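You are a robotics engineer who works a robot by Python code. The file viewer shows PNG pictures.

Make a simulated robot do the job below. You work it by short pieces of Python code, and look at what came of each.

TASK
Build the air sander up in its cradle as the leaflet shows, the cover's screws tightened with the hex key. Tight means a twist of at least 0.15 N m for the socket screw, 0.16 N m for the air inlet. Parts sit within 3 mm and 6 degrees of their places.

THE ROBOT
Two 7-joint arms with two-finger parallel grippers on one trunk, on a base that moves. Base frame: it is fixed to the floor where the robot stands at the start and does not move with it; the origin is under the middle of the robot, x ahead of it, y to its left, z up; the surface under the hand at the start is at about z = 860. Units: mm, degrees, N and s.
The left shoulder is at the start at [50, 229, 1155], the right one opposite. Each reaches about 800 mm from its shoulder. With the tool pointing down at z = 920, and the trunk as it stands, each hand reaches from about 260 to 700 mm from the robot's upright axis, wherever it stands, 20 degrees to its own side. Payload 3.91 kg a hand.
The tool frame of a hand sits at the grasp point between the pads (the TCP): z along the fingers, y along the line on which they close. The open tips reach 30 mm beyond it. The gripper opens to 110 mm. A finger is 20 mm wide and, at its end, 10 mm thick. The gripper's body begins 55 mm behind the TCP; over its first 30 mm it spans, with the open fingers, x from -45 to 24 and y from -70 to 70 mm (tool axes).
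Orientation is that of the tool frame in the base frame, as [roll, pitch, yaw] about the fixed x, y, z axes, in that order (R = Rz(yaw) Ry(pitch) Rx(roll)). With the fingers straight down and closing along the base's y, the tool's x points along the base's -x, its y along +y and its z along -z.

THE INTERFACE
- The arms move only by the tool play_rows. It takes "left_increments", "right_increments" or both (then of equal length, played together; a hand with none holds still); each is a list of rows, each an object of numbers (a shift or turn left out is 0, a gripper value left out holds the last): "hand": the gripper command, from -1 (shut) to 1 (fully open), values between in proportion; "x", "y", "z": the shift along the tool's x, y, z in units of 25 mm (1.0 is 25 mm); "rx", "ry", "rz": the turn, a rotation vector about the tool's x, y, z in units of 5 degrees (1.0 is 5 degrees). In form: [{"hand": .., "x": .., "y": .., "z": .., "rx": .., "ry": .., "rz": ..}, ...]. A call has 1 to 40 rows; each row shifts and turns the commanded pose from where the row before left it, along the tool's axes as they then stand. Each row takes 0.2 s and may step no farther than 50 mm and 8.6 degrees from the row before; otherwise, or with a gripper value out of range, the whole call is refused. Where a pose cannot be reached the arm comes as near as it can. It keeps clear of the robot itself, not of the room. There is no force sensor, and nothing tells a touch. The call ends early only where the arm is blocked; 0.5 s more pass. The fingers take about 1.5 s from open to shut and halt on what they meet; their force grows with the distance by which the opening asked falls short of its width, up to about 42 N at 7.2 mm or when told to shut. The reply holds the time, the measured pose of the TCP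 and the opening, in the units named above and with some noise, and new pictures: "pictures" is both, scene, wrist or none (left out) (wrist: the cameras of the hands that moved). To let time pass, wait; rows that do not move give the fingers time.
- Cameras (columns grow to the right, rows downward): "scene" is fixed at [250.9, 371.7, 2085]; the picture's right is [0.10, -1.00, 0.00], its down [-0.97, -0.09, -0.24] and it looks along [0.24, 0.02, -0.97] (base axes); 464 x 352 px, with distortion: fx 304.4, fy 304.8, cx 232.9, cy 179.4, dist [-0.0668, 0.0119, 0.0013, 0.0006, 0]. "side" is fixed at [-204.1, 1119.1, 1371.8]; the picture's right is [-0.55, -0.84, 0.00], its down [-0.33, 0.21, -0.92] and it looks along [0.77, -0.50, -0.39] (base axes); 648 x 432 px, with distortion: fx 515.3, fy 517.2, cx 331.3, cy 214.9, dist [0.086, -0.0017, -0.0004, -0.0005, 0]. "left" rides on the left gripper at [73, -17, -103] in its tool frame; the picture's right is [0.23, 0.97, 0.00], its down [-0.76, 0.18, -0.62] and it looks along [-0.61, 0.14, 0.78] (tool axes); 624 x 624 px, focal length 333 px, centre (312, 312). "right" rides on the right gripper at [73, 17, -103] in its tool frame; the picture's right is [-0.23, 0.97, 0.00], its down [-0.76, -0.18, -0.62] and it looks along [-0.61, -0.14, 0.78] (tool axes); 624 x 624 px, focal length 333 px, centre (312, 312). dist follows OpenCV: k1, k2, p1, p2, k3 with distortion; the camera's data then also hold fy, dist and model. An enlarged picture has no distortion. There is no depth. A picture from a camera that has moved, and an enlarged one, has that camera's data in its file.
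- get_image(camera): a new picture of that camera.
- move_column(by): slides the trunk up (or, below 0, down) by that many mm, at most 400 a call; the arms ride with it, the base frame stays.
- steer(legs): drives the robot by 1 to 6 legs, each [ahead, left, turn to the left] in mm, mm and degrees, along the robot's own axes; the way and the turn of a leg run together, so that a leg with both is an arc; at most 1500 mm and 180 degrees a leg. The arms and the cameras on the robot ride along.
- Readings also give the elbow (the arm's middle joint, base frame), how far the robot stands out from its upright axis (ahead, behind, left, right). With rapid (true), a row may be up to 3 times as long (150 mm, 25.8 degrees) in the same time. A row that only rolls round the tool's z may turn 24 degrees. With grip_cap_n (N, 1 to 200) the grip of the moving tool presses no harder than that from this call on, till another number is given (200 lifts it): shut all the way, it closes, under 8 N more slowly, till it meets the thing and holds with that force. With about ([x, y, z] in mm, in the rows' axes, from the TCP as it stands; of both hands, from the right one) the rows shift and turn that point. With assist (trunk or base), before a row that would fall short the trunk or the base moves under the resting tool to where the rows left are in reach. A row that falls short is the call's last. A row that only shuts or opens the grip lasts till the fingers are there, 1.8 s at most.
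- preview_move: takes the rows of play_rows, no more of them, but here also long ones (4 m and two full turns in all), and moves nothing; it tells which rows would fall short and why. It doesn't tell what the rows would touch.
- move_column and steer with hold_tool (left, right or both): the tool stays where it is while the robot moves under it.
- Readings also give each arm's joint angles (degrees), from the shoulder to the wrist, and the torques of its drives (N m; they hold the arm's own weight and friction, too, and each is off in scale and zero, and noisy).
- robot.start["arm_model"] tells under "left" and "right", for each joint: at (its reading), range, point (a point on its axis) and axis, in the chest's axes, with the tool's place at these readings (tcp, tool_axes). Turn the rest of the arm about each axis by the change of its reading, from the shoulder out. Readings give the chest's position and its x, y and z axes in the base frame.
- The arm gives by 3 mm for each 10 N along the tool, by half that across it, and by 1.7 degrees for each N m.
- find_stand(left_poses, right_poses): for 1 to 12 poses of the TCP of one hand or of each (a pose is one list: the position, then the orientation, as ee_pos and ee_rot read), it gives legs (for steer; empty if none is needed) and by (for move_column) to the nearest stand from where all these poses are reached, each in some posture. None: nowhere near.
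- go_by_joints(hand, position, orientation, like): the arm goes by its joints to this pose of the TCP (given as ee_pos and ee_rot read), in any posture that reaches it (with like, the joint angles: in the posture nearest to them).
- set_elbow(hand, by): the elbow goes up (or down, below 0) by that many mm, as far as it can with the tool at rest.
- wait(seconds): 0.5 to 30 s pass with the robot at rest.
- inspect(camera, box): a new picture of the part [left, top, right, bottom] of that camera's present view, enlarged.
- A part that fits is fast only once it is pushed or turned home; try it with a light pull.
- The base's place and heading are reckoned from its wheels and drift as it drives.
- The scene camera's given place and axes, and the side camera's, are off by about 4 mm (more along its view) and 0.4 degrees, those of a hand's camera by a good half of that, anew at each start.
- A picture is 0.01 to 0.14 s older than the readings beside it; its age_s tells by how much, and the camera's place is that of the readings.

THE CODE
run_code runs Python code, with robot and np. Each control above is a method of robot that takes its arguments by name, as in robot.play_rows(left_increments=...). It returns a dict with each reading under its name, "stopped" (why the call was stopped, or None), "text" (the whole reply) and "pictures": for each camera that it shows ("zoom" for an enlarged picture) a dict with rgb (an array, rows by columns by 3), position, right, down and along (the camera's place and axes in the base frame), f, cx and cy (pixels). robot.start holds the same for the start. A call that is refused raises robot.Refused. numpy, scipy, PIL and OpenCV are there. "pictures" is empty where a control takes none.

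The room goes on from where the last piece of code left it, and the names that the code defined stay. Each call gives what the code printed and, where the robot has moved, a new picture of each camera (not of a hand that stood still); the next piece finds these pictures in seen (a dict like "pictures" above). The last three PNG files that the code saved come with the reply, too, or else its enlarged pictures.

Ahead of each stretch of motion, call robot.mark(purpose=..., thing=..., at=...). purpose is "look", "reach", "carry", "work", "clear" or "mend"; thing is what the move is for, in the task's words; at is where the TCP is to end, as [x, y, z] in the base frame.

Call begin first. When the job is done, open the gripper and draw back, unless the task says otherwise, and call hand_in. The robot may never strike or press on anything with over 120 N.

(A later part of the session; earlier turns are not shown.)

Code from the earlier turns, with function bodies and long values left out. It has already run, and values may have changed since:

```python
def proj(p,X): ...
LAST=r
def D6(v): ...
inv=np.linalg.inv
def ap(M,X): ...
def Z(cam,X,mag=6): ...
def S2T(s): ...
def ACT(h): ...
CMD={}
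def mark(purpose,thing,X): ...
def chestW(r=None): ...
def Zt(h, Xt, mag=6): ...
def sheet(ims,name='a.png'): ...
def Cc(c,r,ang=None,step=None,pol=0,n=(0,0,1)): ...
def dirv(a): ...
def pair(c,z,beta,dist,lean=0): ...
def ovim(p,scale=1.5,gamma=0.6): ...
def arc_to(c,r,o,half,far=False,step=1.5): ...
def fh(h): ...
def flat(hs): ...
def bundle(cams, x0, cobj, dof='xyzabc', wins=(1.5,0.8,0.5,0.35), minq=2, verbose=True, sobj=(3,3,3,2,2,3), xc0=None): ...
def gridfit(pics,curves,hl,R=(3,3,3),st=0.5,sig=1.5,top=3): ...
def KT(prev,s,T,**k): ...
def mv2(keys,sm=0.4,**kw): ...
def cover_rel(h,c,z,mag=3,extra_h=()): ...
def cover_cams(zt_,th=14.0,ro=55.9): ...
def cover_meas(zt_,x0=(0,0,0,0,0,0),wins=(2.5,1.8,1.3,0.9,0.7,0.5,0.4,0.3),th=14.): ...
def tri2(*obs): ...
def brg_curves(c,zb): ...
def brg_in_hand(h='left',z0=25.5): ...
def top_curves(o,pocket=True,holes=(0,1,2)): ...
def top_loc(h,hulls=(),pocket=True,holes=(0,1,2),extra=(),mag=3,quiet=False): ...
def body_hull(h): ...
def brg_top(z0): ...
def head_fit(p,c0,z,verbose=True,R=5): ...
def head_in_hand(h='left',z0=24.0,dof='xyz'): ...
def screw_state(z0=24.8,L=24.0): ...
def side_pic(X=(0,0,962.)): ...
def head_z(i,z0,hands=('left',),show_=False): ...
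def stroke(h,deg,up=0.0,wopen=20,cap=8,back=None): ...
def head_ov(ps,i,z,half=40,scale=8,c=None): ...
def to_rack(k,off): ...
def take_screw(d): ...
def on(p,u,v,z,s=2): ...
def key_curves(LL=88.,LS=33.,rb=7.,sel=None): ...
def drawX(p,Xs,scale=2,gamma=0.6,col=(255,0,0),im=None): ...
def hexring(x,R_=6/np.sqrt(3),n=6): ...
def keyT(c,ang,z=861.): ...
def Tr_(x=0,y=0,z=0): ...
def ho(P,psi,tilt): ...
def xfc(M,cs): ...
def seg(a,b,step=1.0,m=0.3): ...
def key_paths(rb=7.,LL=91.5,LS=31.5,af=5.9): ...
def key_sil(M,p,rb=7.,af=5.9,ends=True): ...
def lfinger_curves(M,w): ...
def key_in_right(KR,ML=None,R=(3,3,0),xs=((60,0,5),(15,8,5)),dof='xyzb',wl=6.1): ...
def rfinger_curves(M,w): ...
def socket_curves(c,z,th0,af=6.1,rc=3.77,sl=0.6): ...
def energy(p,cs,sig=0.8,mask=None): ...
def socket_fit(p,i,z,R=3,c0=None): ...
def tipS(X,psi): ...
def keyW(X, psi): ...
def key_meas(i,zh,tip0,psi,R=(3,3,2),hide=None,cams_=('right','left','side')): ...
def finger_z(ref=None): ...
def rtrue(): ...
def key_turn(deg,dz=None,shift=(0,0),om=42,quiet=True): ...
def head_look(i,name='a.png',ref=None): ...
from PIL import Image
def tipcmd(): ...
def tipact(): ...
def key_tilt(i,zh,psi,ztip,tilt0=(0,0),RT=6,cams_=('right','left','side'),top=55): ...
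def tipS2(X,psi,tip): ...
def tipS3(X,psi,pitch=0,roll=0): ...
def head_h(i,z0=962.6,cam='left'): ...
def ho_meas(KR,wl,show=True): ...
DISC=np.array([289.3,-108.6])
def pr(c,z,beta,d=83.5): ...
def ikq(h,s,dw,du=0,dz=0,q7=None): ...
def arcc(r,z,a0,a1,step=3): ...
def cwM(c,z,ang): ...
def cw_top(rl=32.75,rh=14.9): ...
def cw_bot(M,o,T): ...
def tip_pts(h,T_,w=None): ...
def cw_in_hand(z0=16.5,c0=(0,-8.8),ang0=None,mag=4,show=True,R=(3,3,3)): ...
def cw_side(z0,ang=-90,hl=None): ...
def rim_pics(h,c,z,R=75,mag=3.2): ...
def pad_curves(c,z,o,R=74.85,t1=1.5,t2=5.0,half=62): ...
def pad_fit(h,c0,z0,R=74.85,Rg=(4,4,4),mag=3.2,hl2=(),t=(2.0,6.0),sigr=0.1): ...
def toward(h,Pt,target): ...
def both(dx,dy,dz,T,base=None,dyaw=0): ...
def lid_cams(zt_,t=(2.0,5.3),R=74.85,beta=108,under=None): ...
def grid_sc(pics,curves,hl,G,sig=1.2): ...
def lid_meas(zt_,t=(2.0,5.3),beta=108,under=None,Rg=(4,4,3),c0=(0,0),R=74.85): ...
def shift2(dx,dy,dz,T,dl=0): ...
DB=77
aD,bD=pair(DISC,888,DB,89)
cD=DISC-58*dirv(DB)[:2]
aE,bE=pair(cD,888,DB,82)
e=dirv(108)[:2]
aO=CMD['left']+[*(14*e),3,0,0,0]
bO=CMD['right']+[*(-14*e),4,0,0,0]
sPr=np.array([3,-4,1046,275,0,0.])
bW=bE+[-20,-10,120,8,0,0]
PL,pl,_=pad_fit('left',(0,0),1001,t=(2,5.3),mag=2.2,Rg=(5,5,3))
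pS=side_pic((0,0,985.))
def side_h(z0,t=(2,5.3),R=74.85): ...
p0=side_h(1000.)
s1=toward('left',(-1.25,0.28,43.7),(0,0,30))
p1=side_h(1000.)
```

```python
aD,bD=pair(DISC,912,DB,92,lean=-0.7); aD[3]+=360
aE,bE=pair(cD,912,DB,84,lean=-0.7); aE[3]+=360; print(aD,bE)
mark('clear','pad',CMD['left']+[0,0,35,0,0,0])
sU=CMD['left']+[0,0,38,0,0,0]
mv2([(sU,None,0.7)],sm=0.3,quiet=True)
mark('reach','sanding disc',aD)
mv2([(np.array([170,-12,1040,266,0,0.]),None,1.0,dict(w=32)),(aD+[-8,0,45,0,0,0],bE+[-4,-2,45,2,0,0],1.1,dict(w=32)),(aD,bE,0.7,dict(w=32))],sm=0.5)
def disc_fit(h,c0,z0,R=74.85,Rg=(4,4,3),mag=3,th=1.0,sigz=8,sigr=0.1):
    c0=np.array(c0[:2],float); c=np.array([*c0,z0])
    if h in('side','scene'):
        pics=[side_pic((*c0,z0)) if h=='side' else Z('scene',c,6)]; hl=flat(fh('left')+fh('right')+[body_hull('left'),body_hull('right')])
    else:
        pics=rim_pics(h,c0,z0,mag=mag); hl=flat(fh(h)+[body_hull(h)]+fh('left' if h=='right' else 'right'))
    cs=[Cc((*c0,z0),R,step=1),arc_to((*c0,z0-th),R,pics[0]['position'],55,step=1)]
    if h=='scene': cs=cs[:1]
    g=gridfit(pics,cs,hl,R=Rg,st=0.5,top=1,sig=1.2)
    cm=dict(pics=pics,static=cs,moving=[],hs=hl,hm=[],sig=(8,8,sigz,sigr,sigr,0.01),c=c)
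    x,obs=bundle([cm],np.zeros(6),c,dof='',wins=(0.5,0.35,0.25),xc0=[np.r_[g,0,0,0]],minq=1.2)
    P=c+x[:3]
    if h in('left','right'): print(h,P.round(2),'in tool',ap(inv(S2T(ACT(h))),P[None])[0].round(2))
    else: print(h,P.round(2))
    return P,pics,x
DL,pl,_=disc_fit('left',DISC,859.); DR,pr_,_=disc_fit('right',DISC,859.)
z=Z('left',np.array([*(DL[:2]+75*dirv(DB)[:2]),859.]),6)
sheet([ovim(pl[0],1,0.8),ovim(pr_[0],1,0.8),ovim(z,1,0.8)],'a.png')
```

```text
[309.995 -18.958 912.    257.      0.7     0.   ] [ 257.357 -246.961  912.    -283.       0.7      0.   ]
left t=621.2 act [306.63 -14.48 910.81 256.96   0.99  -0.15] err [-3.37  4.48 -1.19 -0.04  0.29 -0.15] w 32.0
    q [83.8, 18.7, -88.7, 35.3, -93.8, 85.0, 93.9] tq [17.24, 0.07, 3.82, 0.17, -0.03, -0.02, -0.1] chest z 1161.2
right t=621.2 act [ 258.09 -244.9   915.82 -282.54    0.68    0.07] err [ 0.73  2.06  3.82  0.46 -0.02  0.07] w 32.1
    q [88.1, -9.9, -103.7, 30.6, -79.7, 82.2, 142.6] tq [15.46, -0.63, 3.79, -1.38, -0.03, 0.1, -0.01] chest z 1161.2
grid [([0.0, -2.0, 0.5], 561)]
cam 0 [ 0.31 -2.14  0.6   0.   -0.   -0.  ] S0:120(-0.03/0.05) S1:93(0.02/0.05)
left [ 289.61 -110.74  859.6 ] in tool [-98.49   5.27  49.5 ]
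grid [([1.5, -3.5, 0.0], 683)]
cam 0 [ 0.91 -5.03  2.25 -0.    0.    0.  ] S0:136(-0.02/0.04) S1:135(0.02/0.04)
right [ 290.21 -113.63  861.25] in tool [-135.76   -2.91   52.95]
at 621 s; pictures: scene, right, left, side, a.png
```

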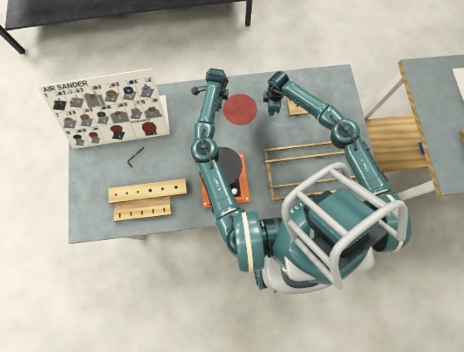

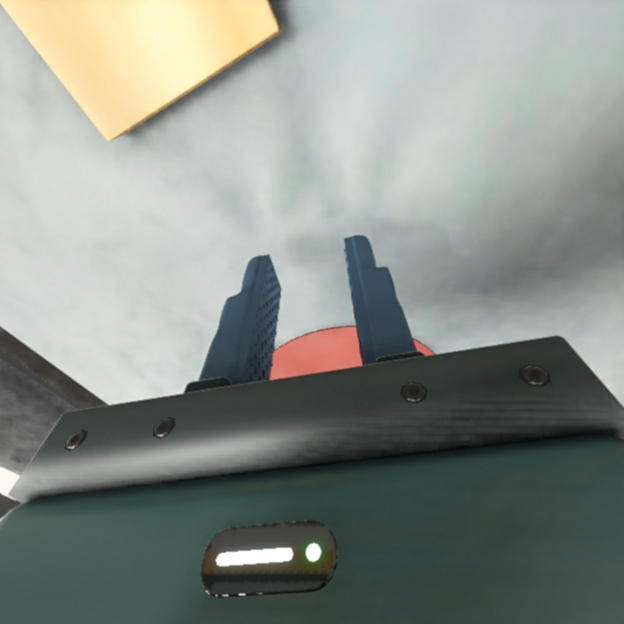

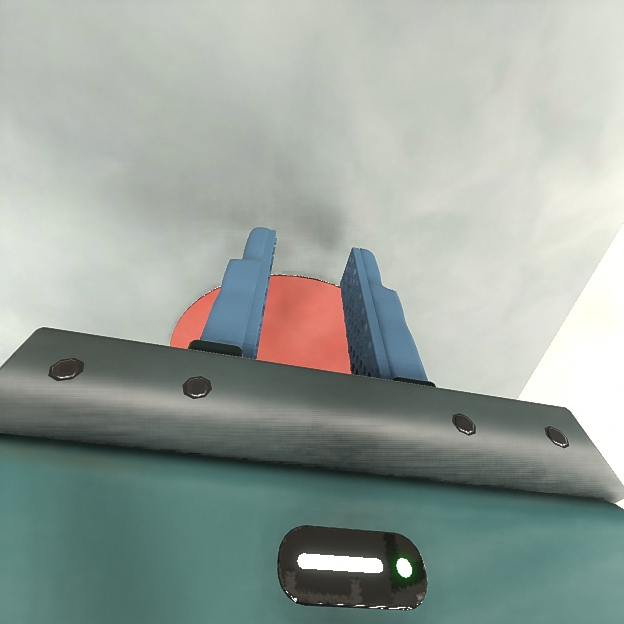

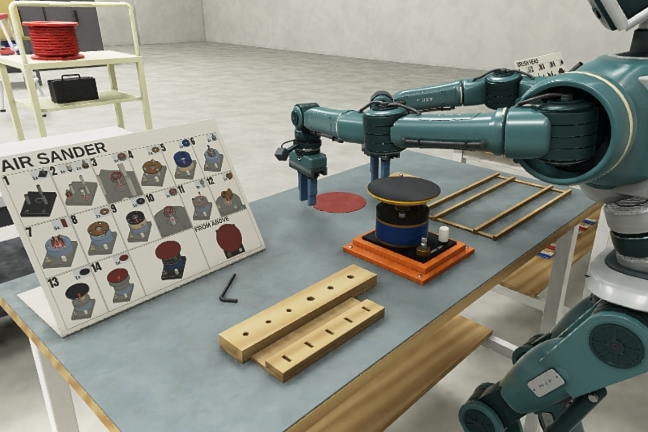

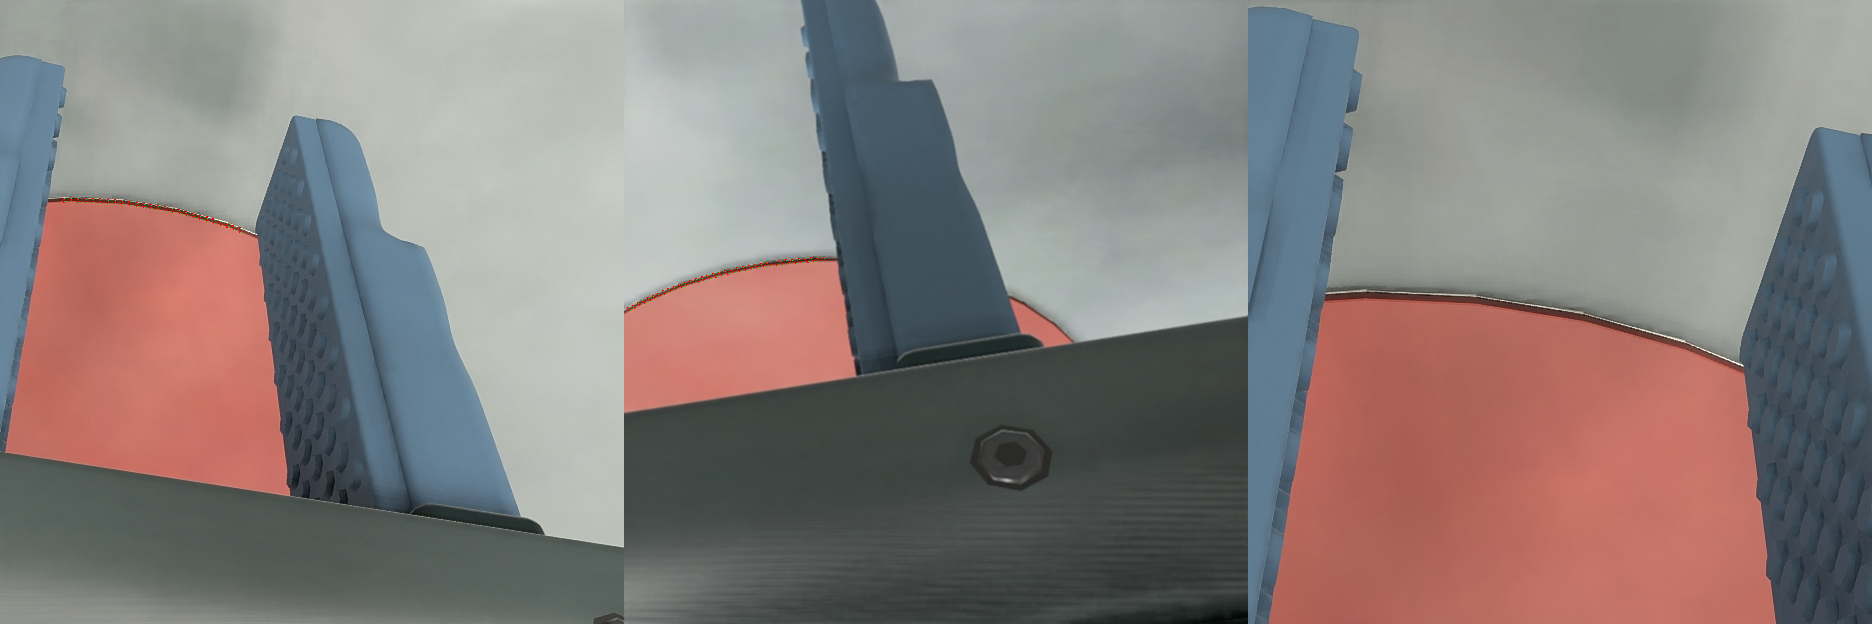

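```python
X0=np.array([*(DL[:2]+75*dirv(DB+3)[:2]),859.]); u,v=proj(z,X0[None])[0]; dz=proj(z,(X0+[0,0,1])[None])[0]-[u,v]; print(u,v,dz,np.linalg.norm(dz))
im=Image.fromarray(z['rgb']).crop((int(u)-60,int(v)-30,int(u)+60,int(v)+30)).resize((960,480),Image.BICUBIC)
col=z['rgb'][int(v)-18:int(v)+14,int(u)-2:int(u)+3].mean(1).round(); print(col.astype(int).tolist())
pS=side_pic((300,-50,870.))
Ts={h:S2T(ACT(h)) for h in ('left','right')}
im2=drawX(pS,tip_pts('left',Ts['left']),scale=3,gamma=0.8).crop((400,300,1500,900))
sheet([im,im2],'a.png'); print(pS['f']/np.linalg.norm(pS['position']-Ts['left'][:3,3])*3,'px/mm')
DS,_,_=disc_fit('side',DISC,859.8,Rg=(4,4,0),th=1.8,sigz=0.1)
```

```text
269.3250080288995 304.77638856939103 [-0.179  5.888] 5.8903923978600385
[[121, 125, 119], [117, 121, 114], [117, 120, 115], [115, 118, 112], [112, 116, 109], [110, 114, 108], [110, 114, 108], [107, 111, 106], [106, 111, 105], [103, 107, 101], [101, 104, 99], [95, 99, 93], [89, 92, 87], [88, 91, 86], [85, 86, 80], [57, 55, 47], [149, 144, 134], [104, 94, 84], [40, 22, 16], [62, 36, 32], [63, 34, 30], [67, 34, 30], [71, 32, 27], [80, 27, 20], [131, 59, 50], [165, 80, 69], [168, 81, 68], [173, 88, 76], [170, 88, 77], [169, 87, 76], [169, 88, 76], [168, 87, 75]]
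7.052953308645231 px/mm
grid [([0.5, -0.5, 0.0], 985)]
cam 0 [ 0.13 -0.03  0.   -0.03  0.    0.  ] S0:279(0.01/0.02) S1:80(-0.40/0.40)
side [ 289.43 -108.63  859.8 ]
at 621 s; pictures: none, as the robot has not moved
```

```python
im.save('a.png'); im2.save('b.png')
```

```text
at 621 s; pictures: a.png, b.png
```

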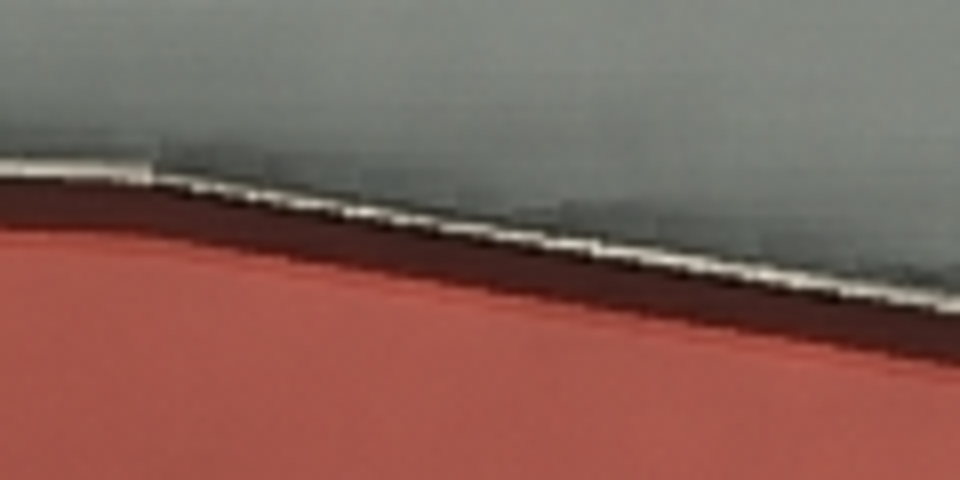

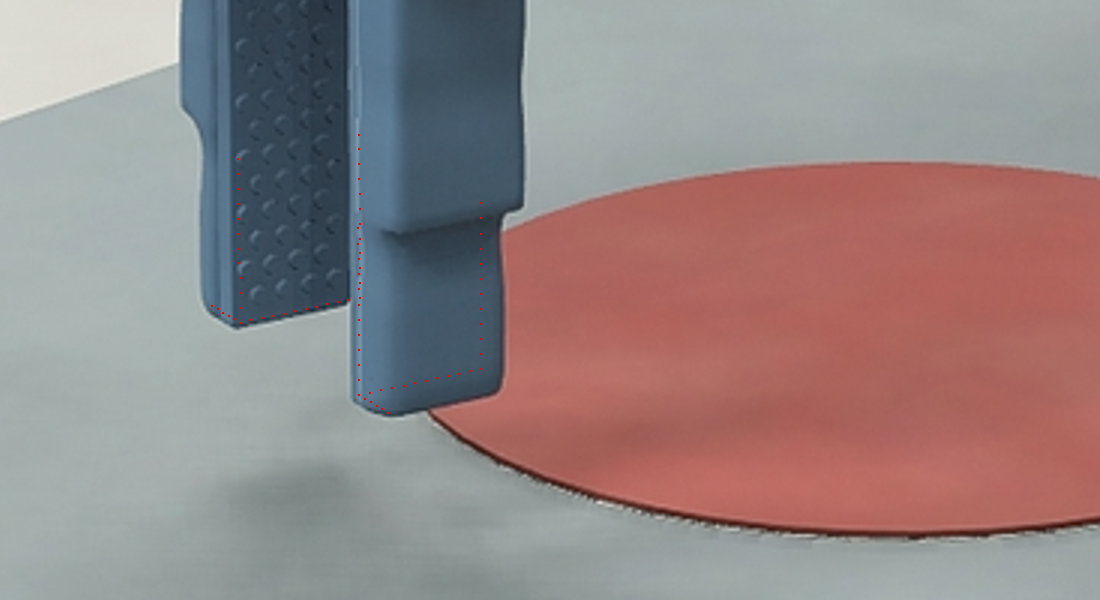

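```python
DL,pl,_=disc_fit('left',DL,859.5,th=1.45,Rg=(2,2,2)); DR,pr_,_=disc_fit('right',DR,860.5,th=1.45,Rg=(2,2,2))
def wshift(h,P,dist,z):
    # move the hand so that the disc centre P (in this hand's reported frame) is straight ahead at dist
    a=ACT(h); f=dirv(CMD[h][3])[:2]; tip=ap(S2T(a),np.array([[0,0,30.]]))[0]
    s=CMD[h].copy(); s[:2]+=(P[:2]-dist*f)-tip[:2]; s[2]=z; return s
zL=CMD['left'][2]-(ACT('left')[2]-30-(DL[2]-1.5)); zR=CMD['right'][2]-(ACT('right')[2]-30-(DR[2]-1.5)); print(zL,zR)
a1=wshift('left',DL,89,zL-1.5); b1=wshift('right',DR,136,zR-1.5); print(a1.round(1),b1.round(1))
tq0={h:np.array(LAST[h+'_joint torques']) for h in ('left','right')}
mv2([(a1+[0,0,8,0,0,0],b1+[0,0,8,0,0,0],0.7),(a1,b1,0.8)],sm=0.3)
for h in tq0: print(h,(np.array(LAST[h+'_joint torques'])-tq0[h]).round(2))
zl=Zt('left',np.array([-10,0,28.]),4); zr=Zt('right',np.array([-10,0,28.]),4); pS=side_pic((285,-110,865.))
sheet([ovim(zl,1,0.8),ovim(zr,1,0.8)],'a.png'); ovim(pS,2.2,0.8).save('b.png')
```

```text
grid [([0.0, 0.5, 1.0], 546)]
cam 0 [ 0.15  0.3   0.78 -0.01  0.01  0.  ] S0:125(0.05/0.07) S1:96(-0.10/0.10)
left [ 289.76 -110.44  860.28] in tool [-98.15   5.34  48.82]
grid [([0.5, 1.0, -0.5], 620)]
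cam 0 [ 2.11  4.42 -4.81  0.01 -0.    0.  ] S0:148(0.04/0.04) S1:139(-0.16/0.16)
right [ 292.33 -109.21  855.69] in tool [-140.59   -4.02   58.44]
889.9749867580214 880.3770501599386
[313.1 -28.7 888.5 257.    0.7   0. ] [ 261.1 -243.4  878.9 -283.     0.7    0. ]
left t=623.5 act [309.12 -27.13 888.93 257.07   1.    -0.06] err [-3.99  1.59  0.45  0.07  0.3  -0.06] w 32.0
    q [81.8, 15.2, -89.0, 30.5, -94.1, 82.7, 92.7] tq [17.38, 0.3, 3.22, 0.23, -0.08, -0.09, 0.0] chest z 1162.0
right t=623.5 act [ 262.81 -242.19  889.13 -282.6     0.45    0.  ] err [ 1.7   1.26 10.25  0.4  -0.25  0.  ] w 32.1
    q [84.0, -14.9, -104.2, 19.9, -80.3, 80.7, 137.4] tq [8.85, -0.9, 0.7, -0.52, -0.23, -0.77, 0.01] chest z 1162.0
left [ 0.14  0.23 -0.6   0.06 -0.05 -0.07  0.1 ]
right [-6.61 -0.27 -3.09  0.86 -0.2  -0.87  0.02]
at 623 s; pictures: scene, right, left, side, a.png, b.png
```

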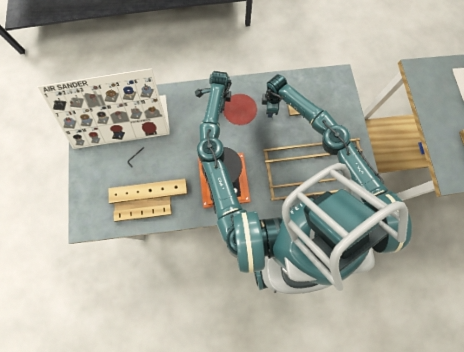

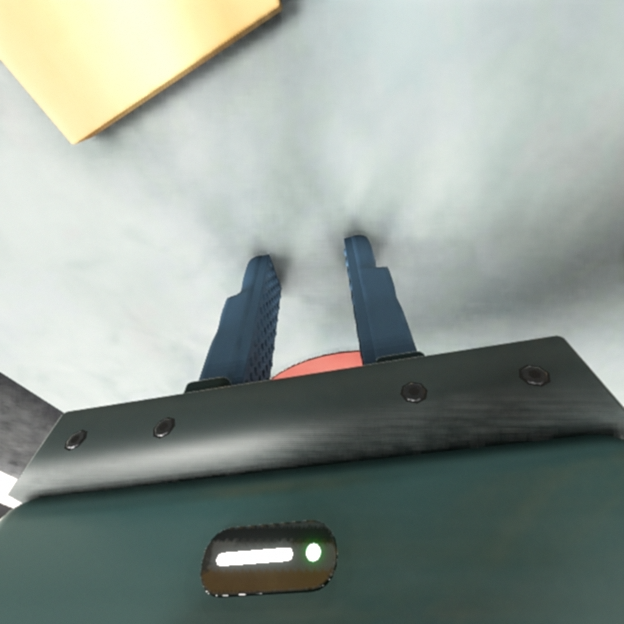

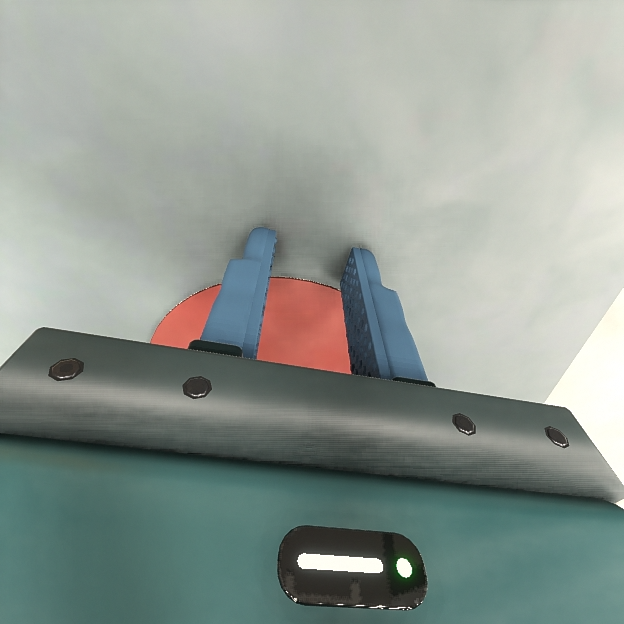

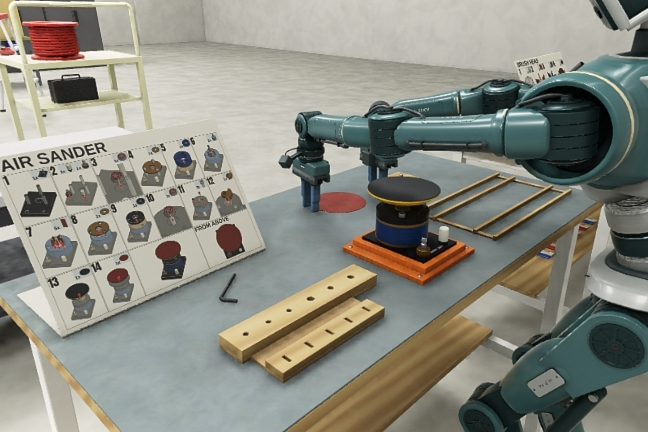

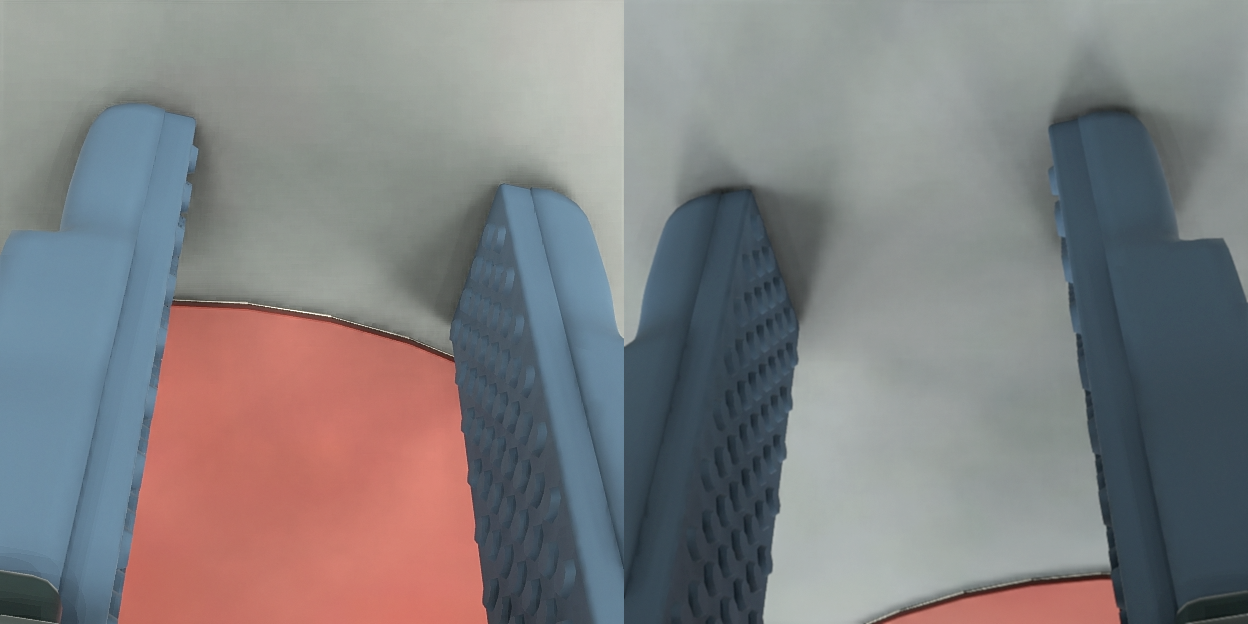

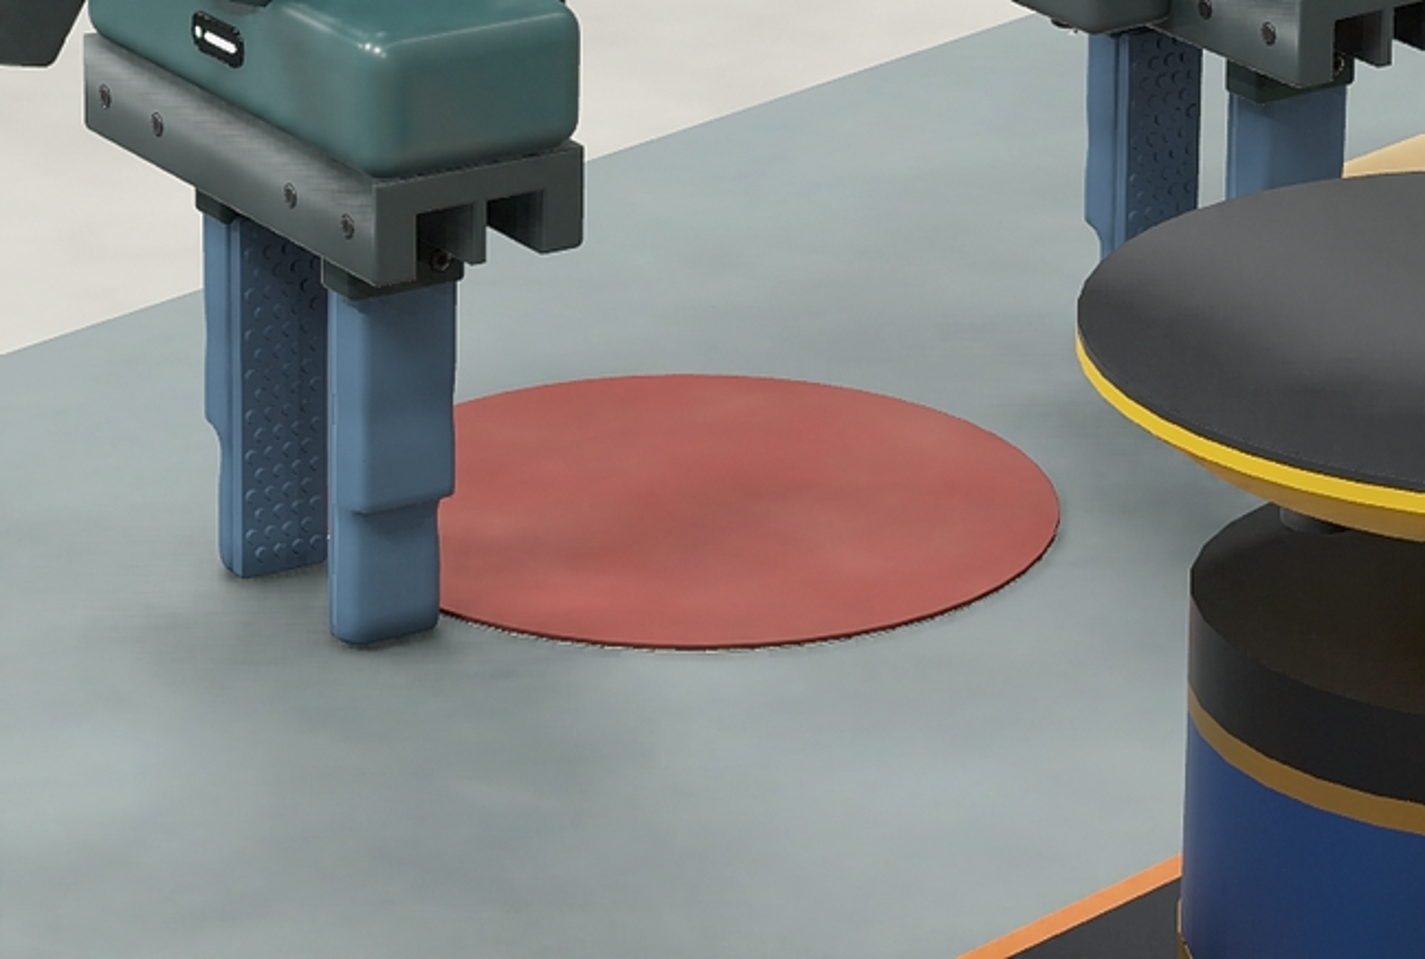

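```python
mv2([(CMD['left']-[0,0,3.2,0,0,0],CMD['right']+[0,0,3.4,0,0,0],0.6)],sm=0.2)
for h in tq0: print(h,(np.array(LAST[h+'_joint torques'])-tq0[h]).round(2))
DL,pl,_=disc_fit('left',DISC+[0.3,-1.5],ACT('left')[2]-28.6,th=1.4,Rg=(4,4,0),sigz=0.05); DR,pr_,_=disc_fit('right',DISC+[1,-4],ACT('right')[2]-28.6,th=1.4,Rg=(4,4,0),sigz=0.05)
sheet([ovim(pl[0],1,0.8),ovim(pr_[0],1,0.8)],'a.png')
```

```text
left t=624.4 act [310.31 -25.93 888.05 256.91   0.6    0.04] err [-2.8   2.79  2.77 -0.09 -0.1   0.04] w 32.2
    q [81.8, 15.2, -88.7, 30.3, -93.8, 82.7, 92.3] tq [14.86, 0.99, 2.31, -1.28, -0.58, -0.36, -0.16] chest z 1161.5
right t=624.4 act [ 262.59 -242.24  889.08 -282.63    0.34   -0.03] err [ 1.48  1.2   6.8   0.37 -0.36 -0.03] w 31.9
    q [84.3, -14.0, -104.2, 21.8, -80.3, 80.4, 138.3] tq [11.51, -0.96, 1.46, 0.01, 0.06, 0.5, 0.08] chest z 1161.5
left [-2.38  0.92 -1.51 -1.45 -0.55 -0.34 -0.06]
right [-3.95 -0.33 -2.33  1.39  0.09  0.4   0.09]
grid [([1.5, 0.5, 0.0], 482)]
cam 0 [ 1.57  0.29 -0.   -0.01 -0.01 -0.  ] S0:103(0.04/0.05) S1:92(-0.07/0.08)
left [ 291.17 -109.81  859.45] in tool [-86.32   0.33  27.69]
grid [([-4.0, -4.0, 0.0], 0)]
cam 0 [-4.72 -3.41 -0.    0.   -0.    0.  ] S0:2(-0.03/0.03) S1:2(0.04/0.04)
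right [ 285.58 -116.01  860.48] in tool [-128.37    5.2    27.84]
at 624 s; pictures: scene, side, a.png
```

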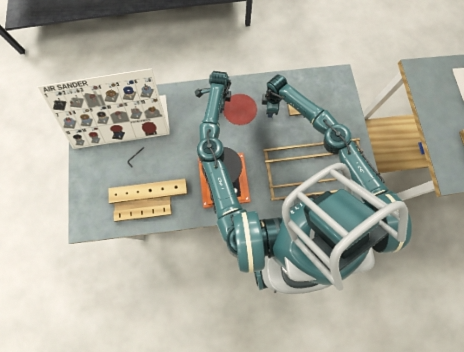

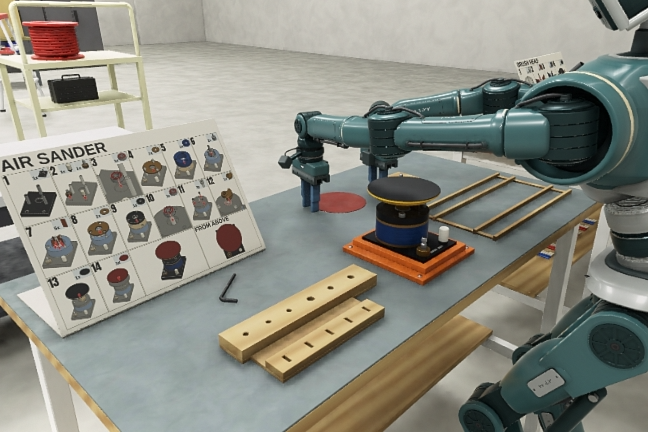

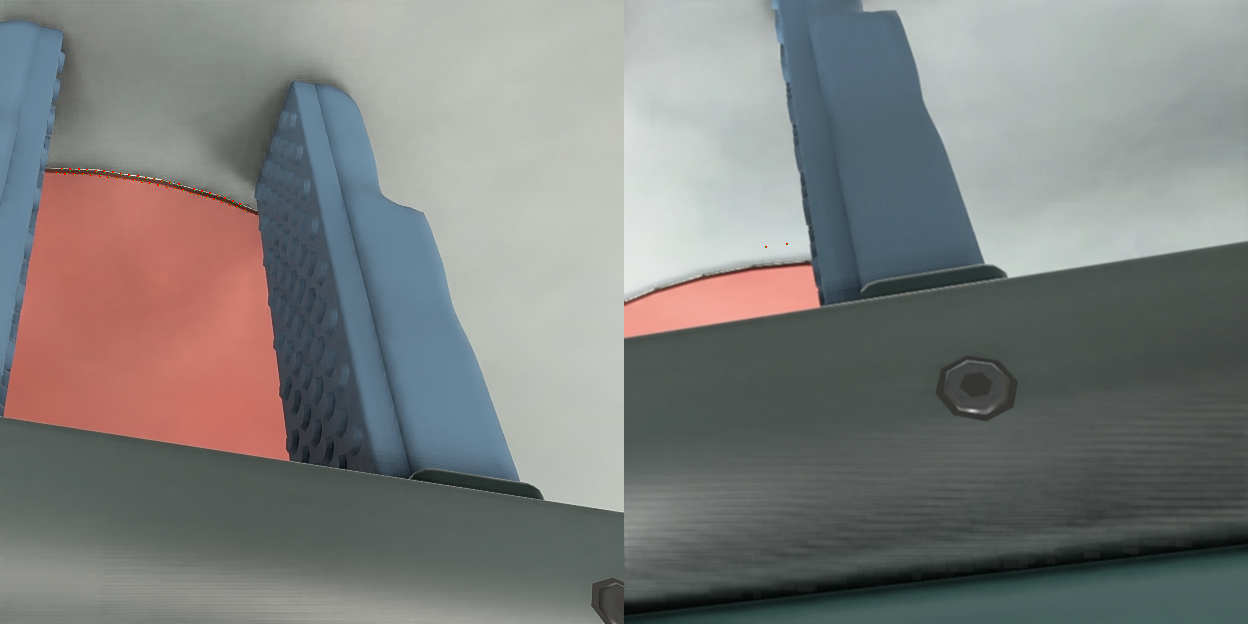

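```python
f=dirv(257)[:2]
a2=CMD['left']+[*(49.5*f),-0.5,0,0,0]
mark('reach','sanding disc',a2)
mv2([(a2,None,1.6)],sm=0.4)
for h in tq0: print(h,(np.array(LAST[h+'_joint torques'])-tq0[h]).round(2))
c1=DISC+46*f
DL,pl,_=disc_fit('left',c1+[1.5,-1.2],ACT('left')[2]-28.6,th=1.4,Rg=(5,5,0),sigz=0.05); DR,pr_,_=disc_fit('right',c1+[1,-4],ACT('right')[2]-28.6,th=1.4,Rg=(5,5,0),sigz=0.05)
zl=Zt('left',np.array([-10,0,28.]),4); zr=Zt('right',np.array([-10,0,28.]),4)
sheet([ovim(zl,1,0.8),ovim(zr,1,0.8),ovim(pr_[0],1,0.8)],'a.png')
```

```text
left t=626.6 act [301.55 -69.65 888.92 257.06   1.42   0.  ] err [-0.42  7.3   4.15  0.06  0.72  0.  ] w 31.8
    q [81.8, 13.9, -89.5, 36.6, -95.0, 83.1, 100.2] tq [11.73, -5.04, 3.47, 2.96, 1.77, -0.3, 0.06] chest z 1162.0
left [-5.51 -5.11 -0.35  2.79  1.8  -0.28  0.16]
right [-3.93 -0.9  -2.21  1.54  0.31  0.3   0.05]
grid [([2.5, 4.5, 0.0], 483)]
cam 0 [ 2.85  4.43 -0.   -0.01 -0.01 -0.  ] S0:99(0.04/0.05) S1:92(-0.06/0.08)
left [ 283.3  -150.19  860.32] in tool [-83.26   0.25  26.54]
grid [([4.5, 5.0, 0.0], 498)]
cam 0 [4.27 5.03 0.   0.   0.01 0.  ] S0:61(-0.02/0.07) S1:50(0.03/0.10)
right [ 284.22 -152.4   860.52] in tool [-92.59  -1.37  27.85]
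at 627 s; pictures: scene, left, side, a.png
```

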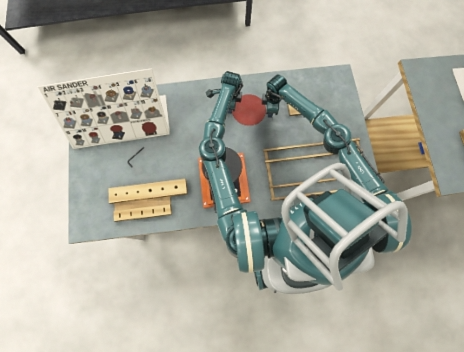

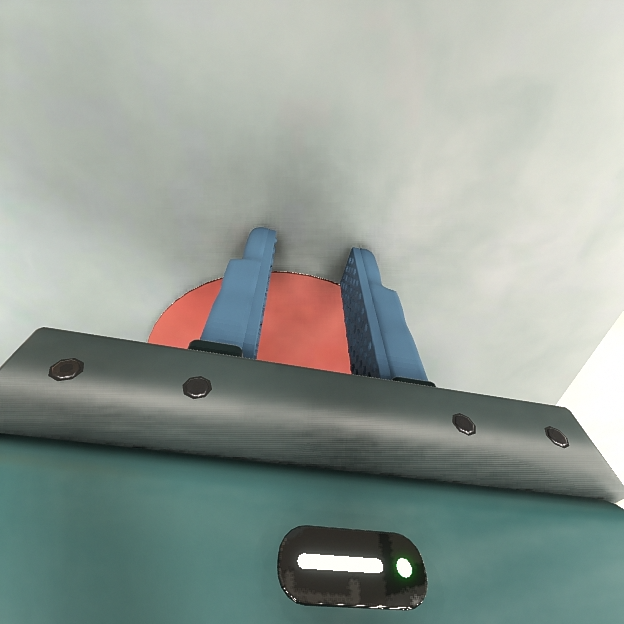

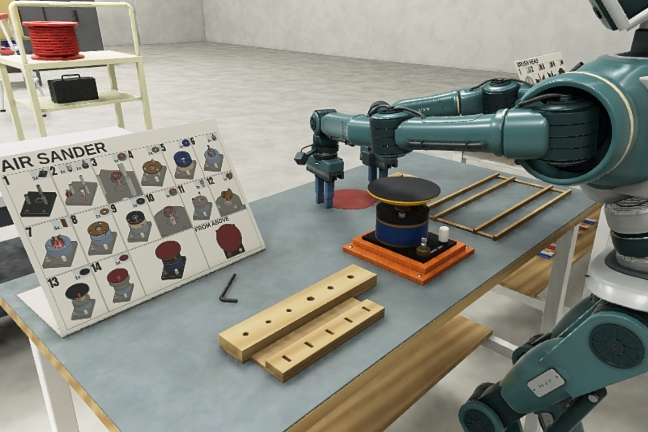

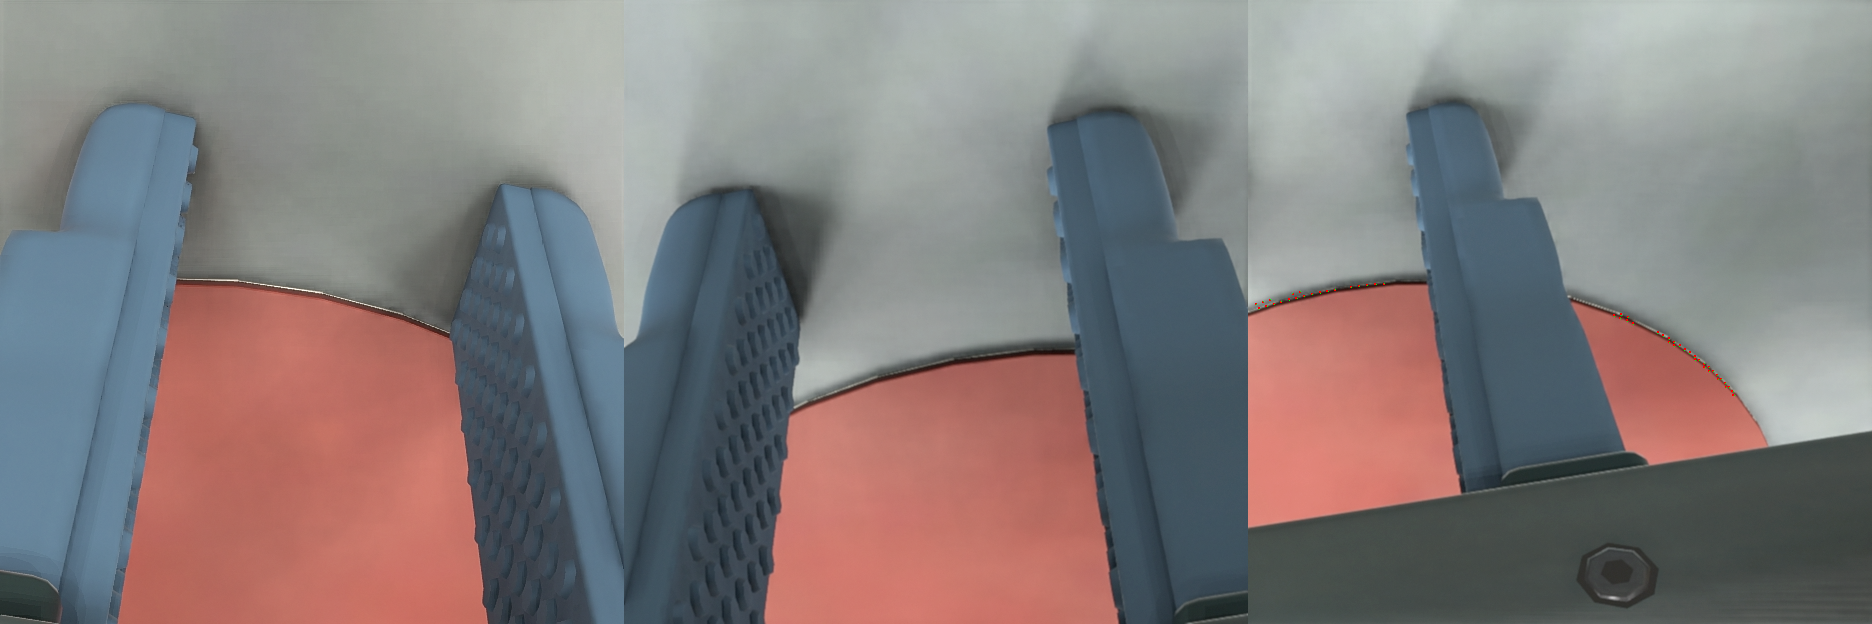

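```python
a3=CMD['left']+[*(11.3*f),1.0,0,0,0]
mv2([(a3,None,0.9)],sm=0.3)
for h in tq0: print(h,(np.array(LAST[h+'_joint torques'])-tq0[h]).round(2))
c2=DISC+50*f
DL,pl,_=disc_fit('left',DL[:2]+9*f,ACT('left')[2]-28.6,th=1.4,Rg=(3,3,0),sigz=0.05); DR,pr_,_=disc_fit('right',DR[:2]+9*f,ACT('right')[2]-28.6,th=1.4,Rg=(3,3,0),sigz=0.05)
zl=Zt('left',np.array([-10,3,28.]),6); zr=Zt('right',np.array([-10,-3,28.]),6)
sheet([ovim(zl,1.3,0.8),ovim(zr,1.3,0.8)],'a.png')
```

```text
left t=628.0 act [297.83 -82.29 888.31 257.02   1.35   0.  ] err [-1.6   5.67  2.54  0.02  0.65  0.  ] w 31.9
    q [81.8, 13.6, -89.6, 38.4, -95.0, 83.1, 102.2] tq [13.48, -3.73, 3.91, 2.1, 1.21, -0.32, -0.07] chest z 1162.0
left [-3.76 -3.8   0.09  1.93  1.24 -0.3   0.03]
right [-2.89 -2.49 -1.46  1.31  0.34 -0.57  0.02]
grid [([-1.5, -3.0, 0.0], 501)]
cam 0 [-1.47 -3.27 -0.   -0.01 -0.02 -0.  ] S0:113(0.04/0.05) S1:98(-0.06/0.08)
left [ 279.81 -162.22  859.71] in tool [-82.59   0.4   26.67]
grid [([-1.5, -3.0, 0.0], 503)]
cam 0 [-1.79 -2.75  0.    0.01  0.02  0.  ] S0:104(0.09/0.09) S1:101(-0.08/0.08)
right [ 280.41 -163.91  859.61] in tool [-82.76   0.28  27.19]
at 628 s; pictures: scene, left, side, a.png
```

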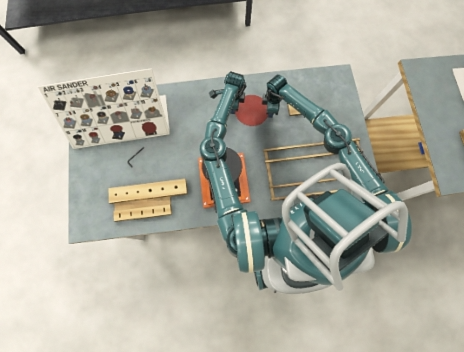

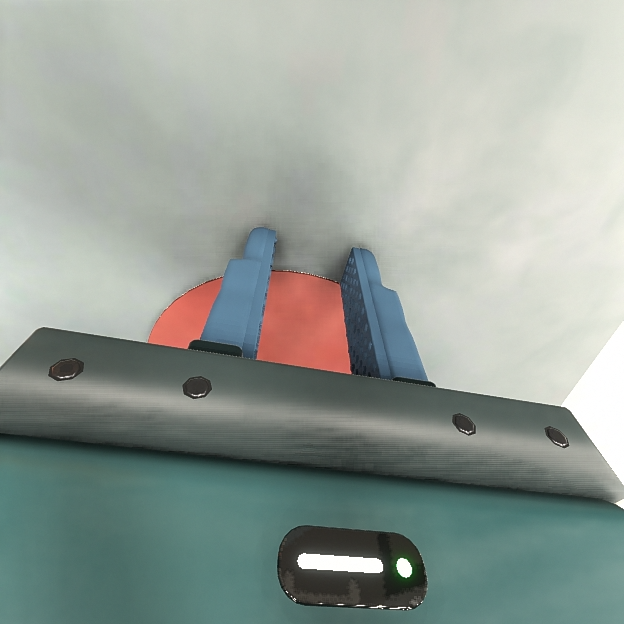

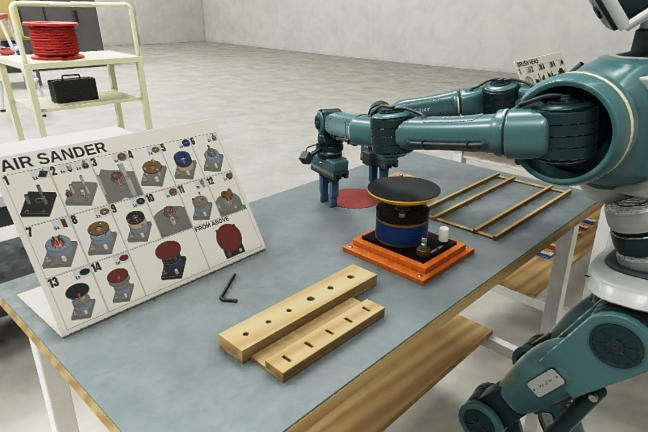

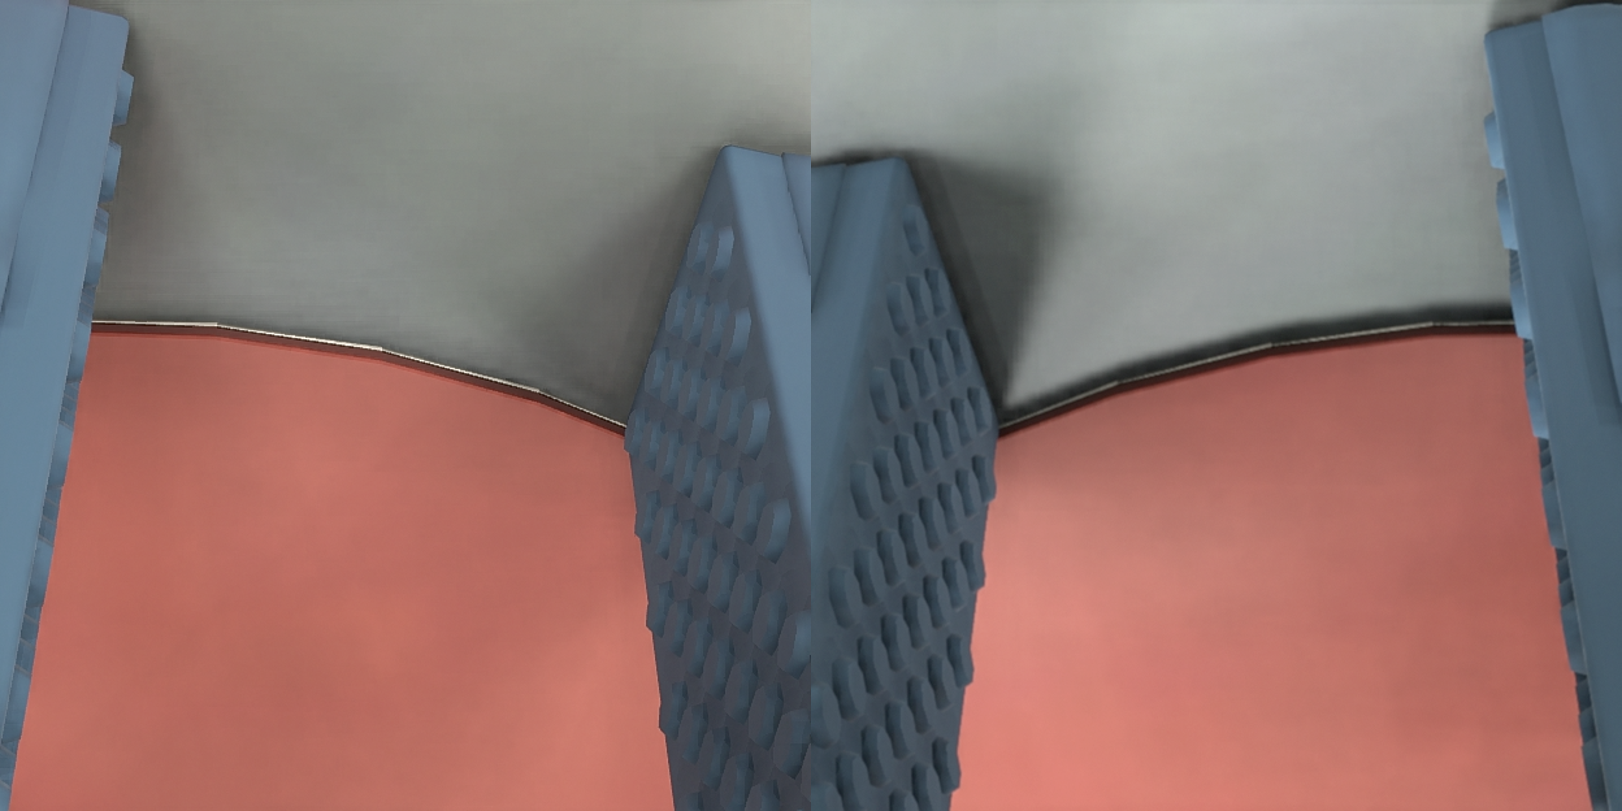

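```python
mark('carry','sanding disc',[0,0,1031])
a4=CMD['left']+[*(1.5*f),0,0,0,0]; b4=CMD['right'].copy()
mv2([(a4,b4,0.3),(a4+[0,0,9,0,0,0],b4+[0,0,9,0,0,0],1.1)],sm=0.3)
for h in tq0: print(h,(np.array(LAST[h+'_joint torques'])-tq0[h]).round(2))
zl2=Zt('left',np.array([-10,3,28.]),6); zr2=Zt('right',np.array([-10,-3,28.]),6); pS=side_pic((280,-160,865.))
sheet([ovim(zl2,1.3,0.8),ovim(zr2,1.3,0.8)],'a.png'); ovim(pS,2.2,0.8).save('b.png')
```

```text
left t=629.8 act [295.96 -83.47 893.03 257.14   1.45  -0.17] err [-3.13  5.96 -1.74  0.14  0.75 -0.17] w 31.9
    q [82.3, 14.2, -89.6, 40.0, -95.0, 83.8, 103.4] tq [17.15, -3.56, 5.37, 2.33, 1.31, -0.21, -0.07] chest z 1162.1
right t=629.8 act [ 261.08 -244.85  894.47 -282.99    1.48   -0.07] err [-0.03 -1.4   3.19  0.01  0.78 -0.07] w 32.2
    q [85.2, -13.3, -104.5, 23.8, -80.7, 81.4, 139.8] tq [16.04, -4.11, 4.52, 0.03, 0.83, -0.89, 0.0] chest z 1162.1
left [-0.09 -3.63  1.55  2.16  1.34 -0.19  0.03]
right [ 0.58 -3.48  0.73  1.41  0.86 -0.99  0.01]
at 630 s; pictures: scene, right, left, side, a.png, b.png
```

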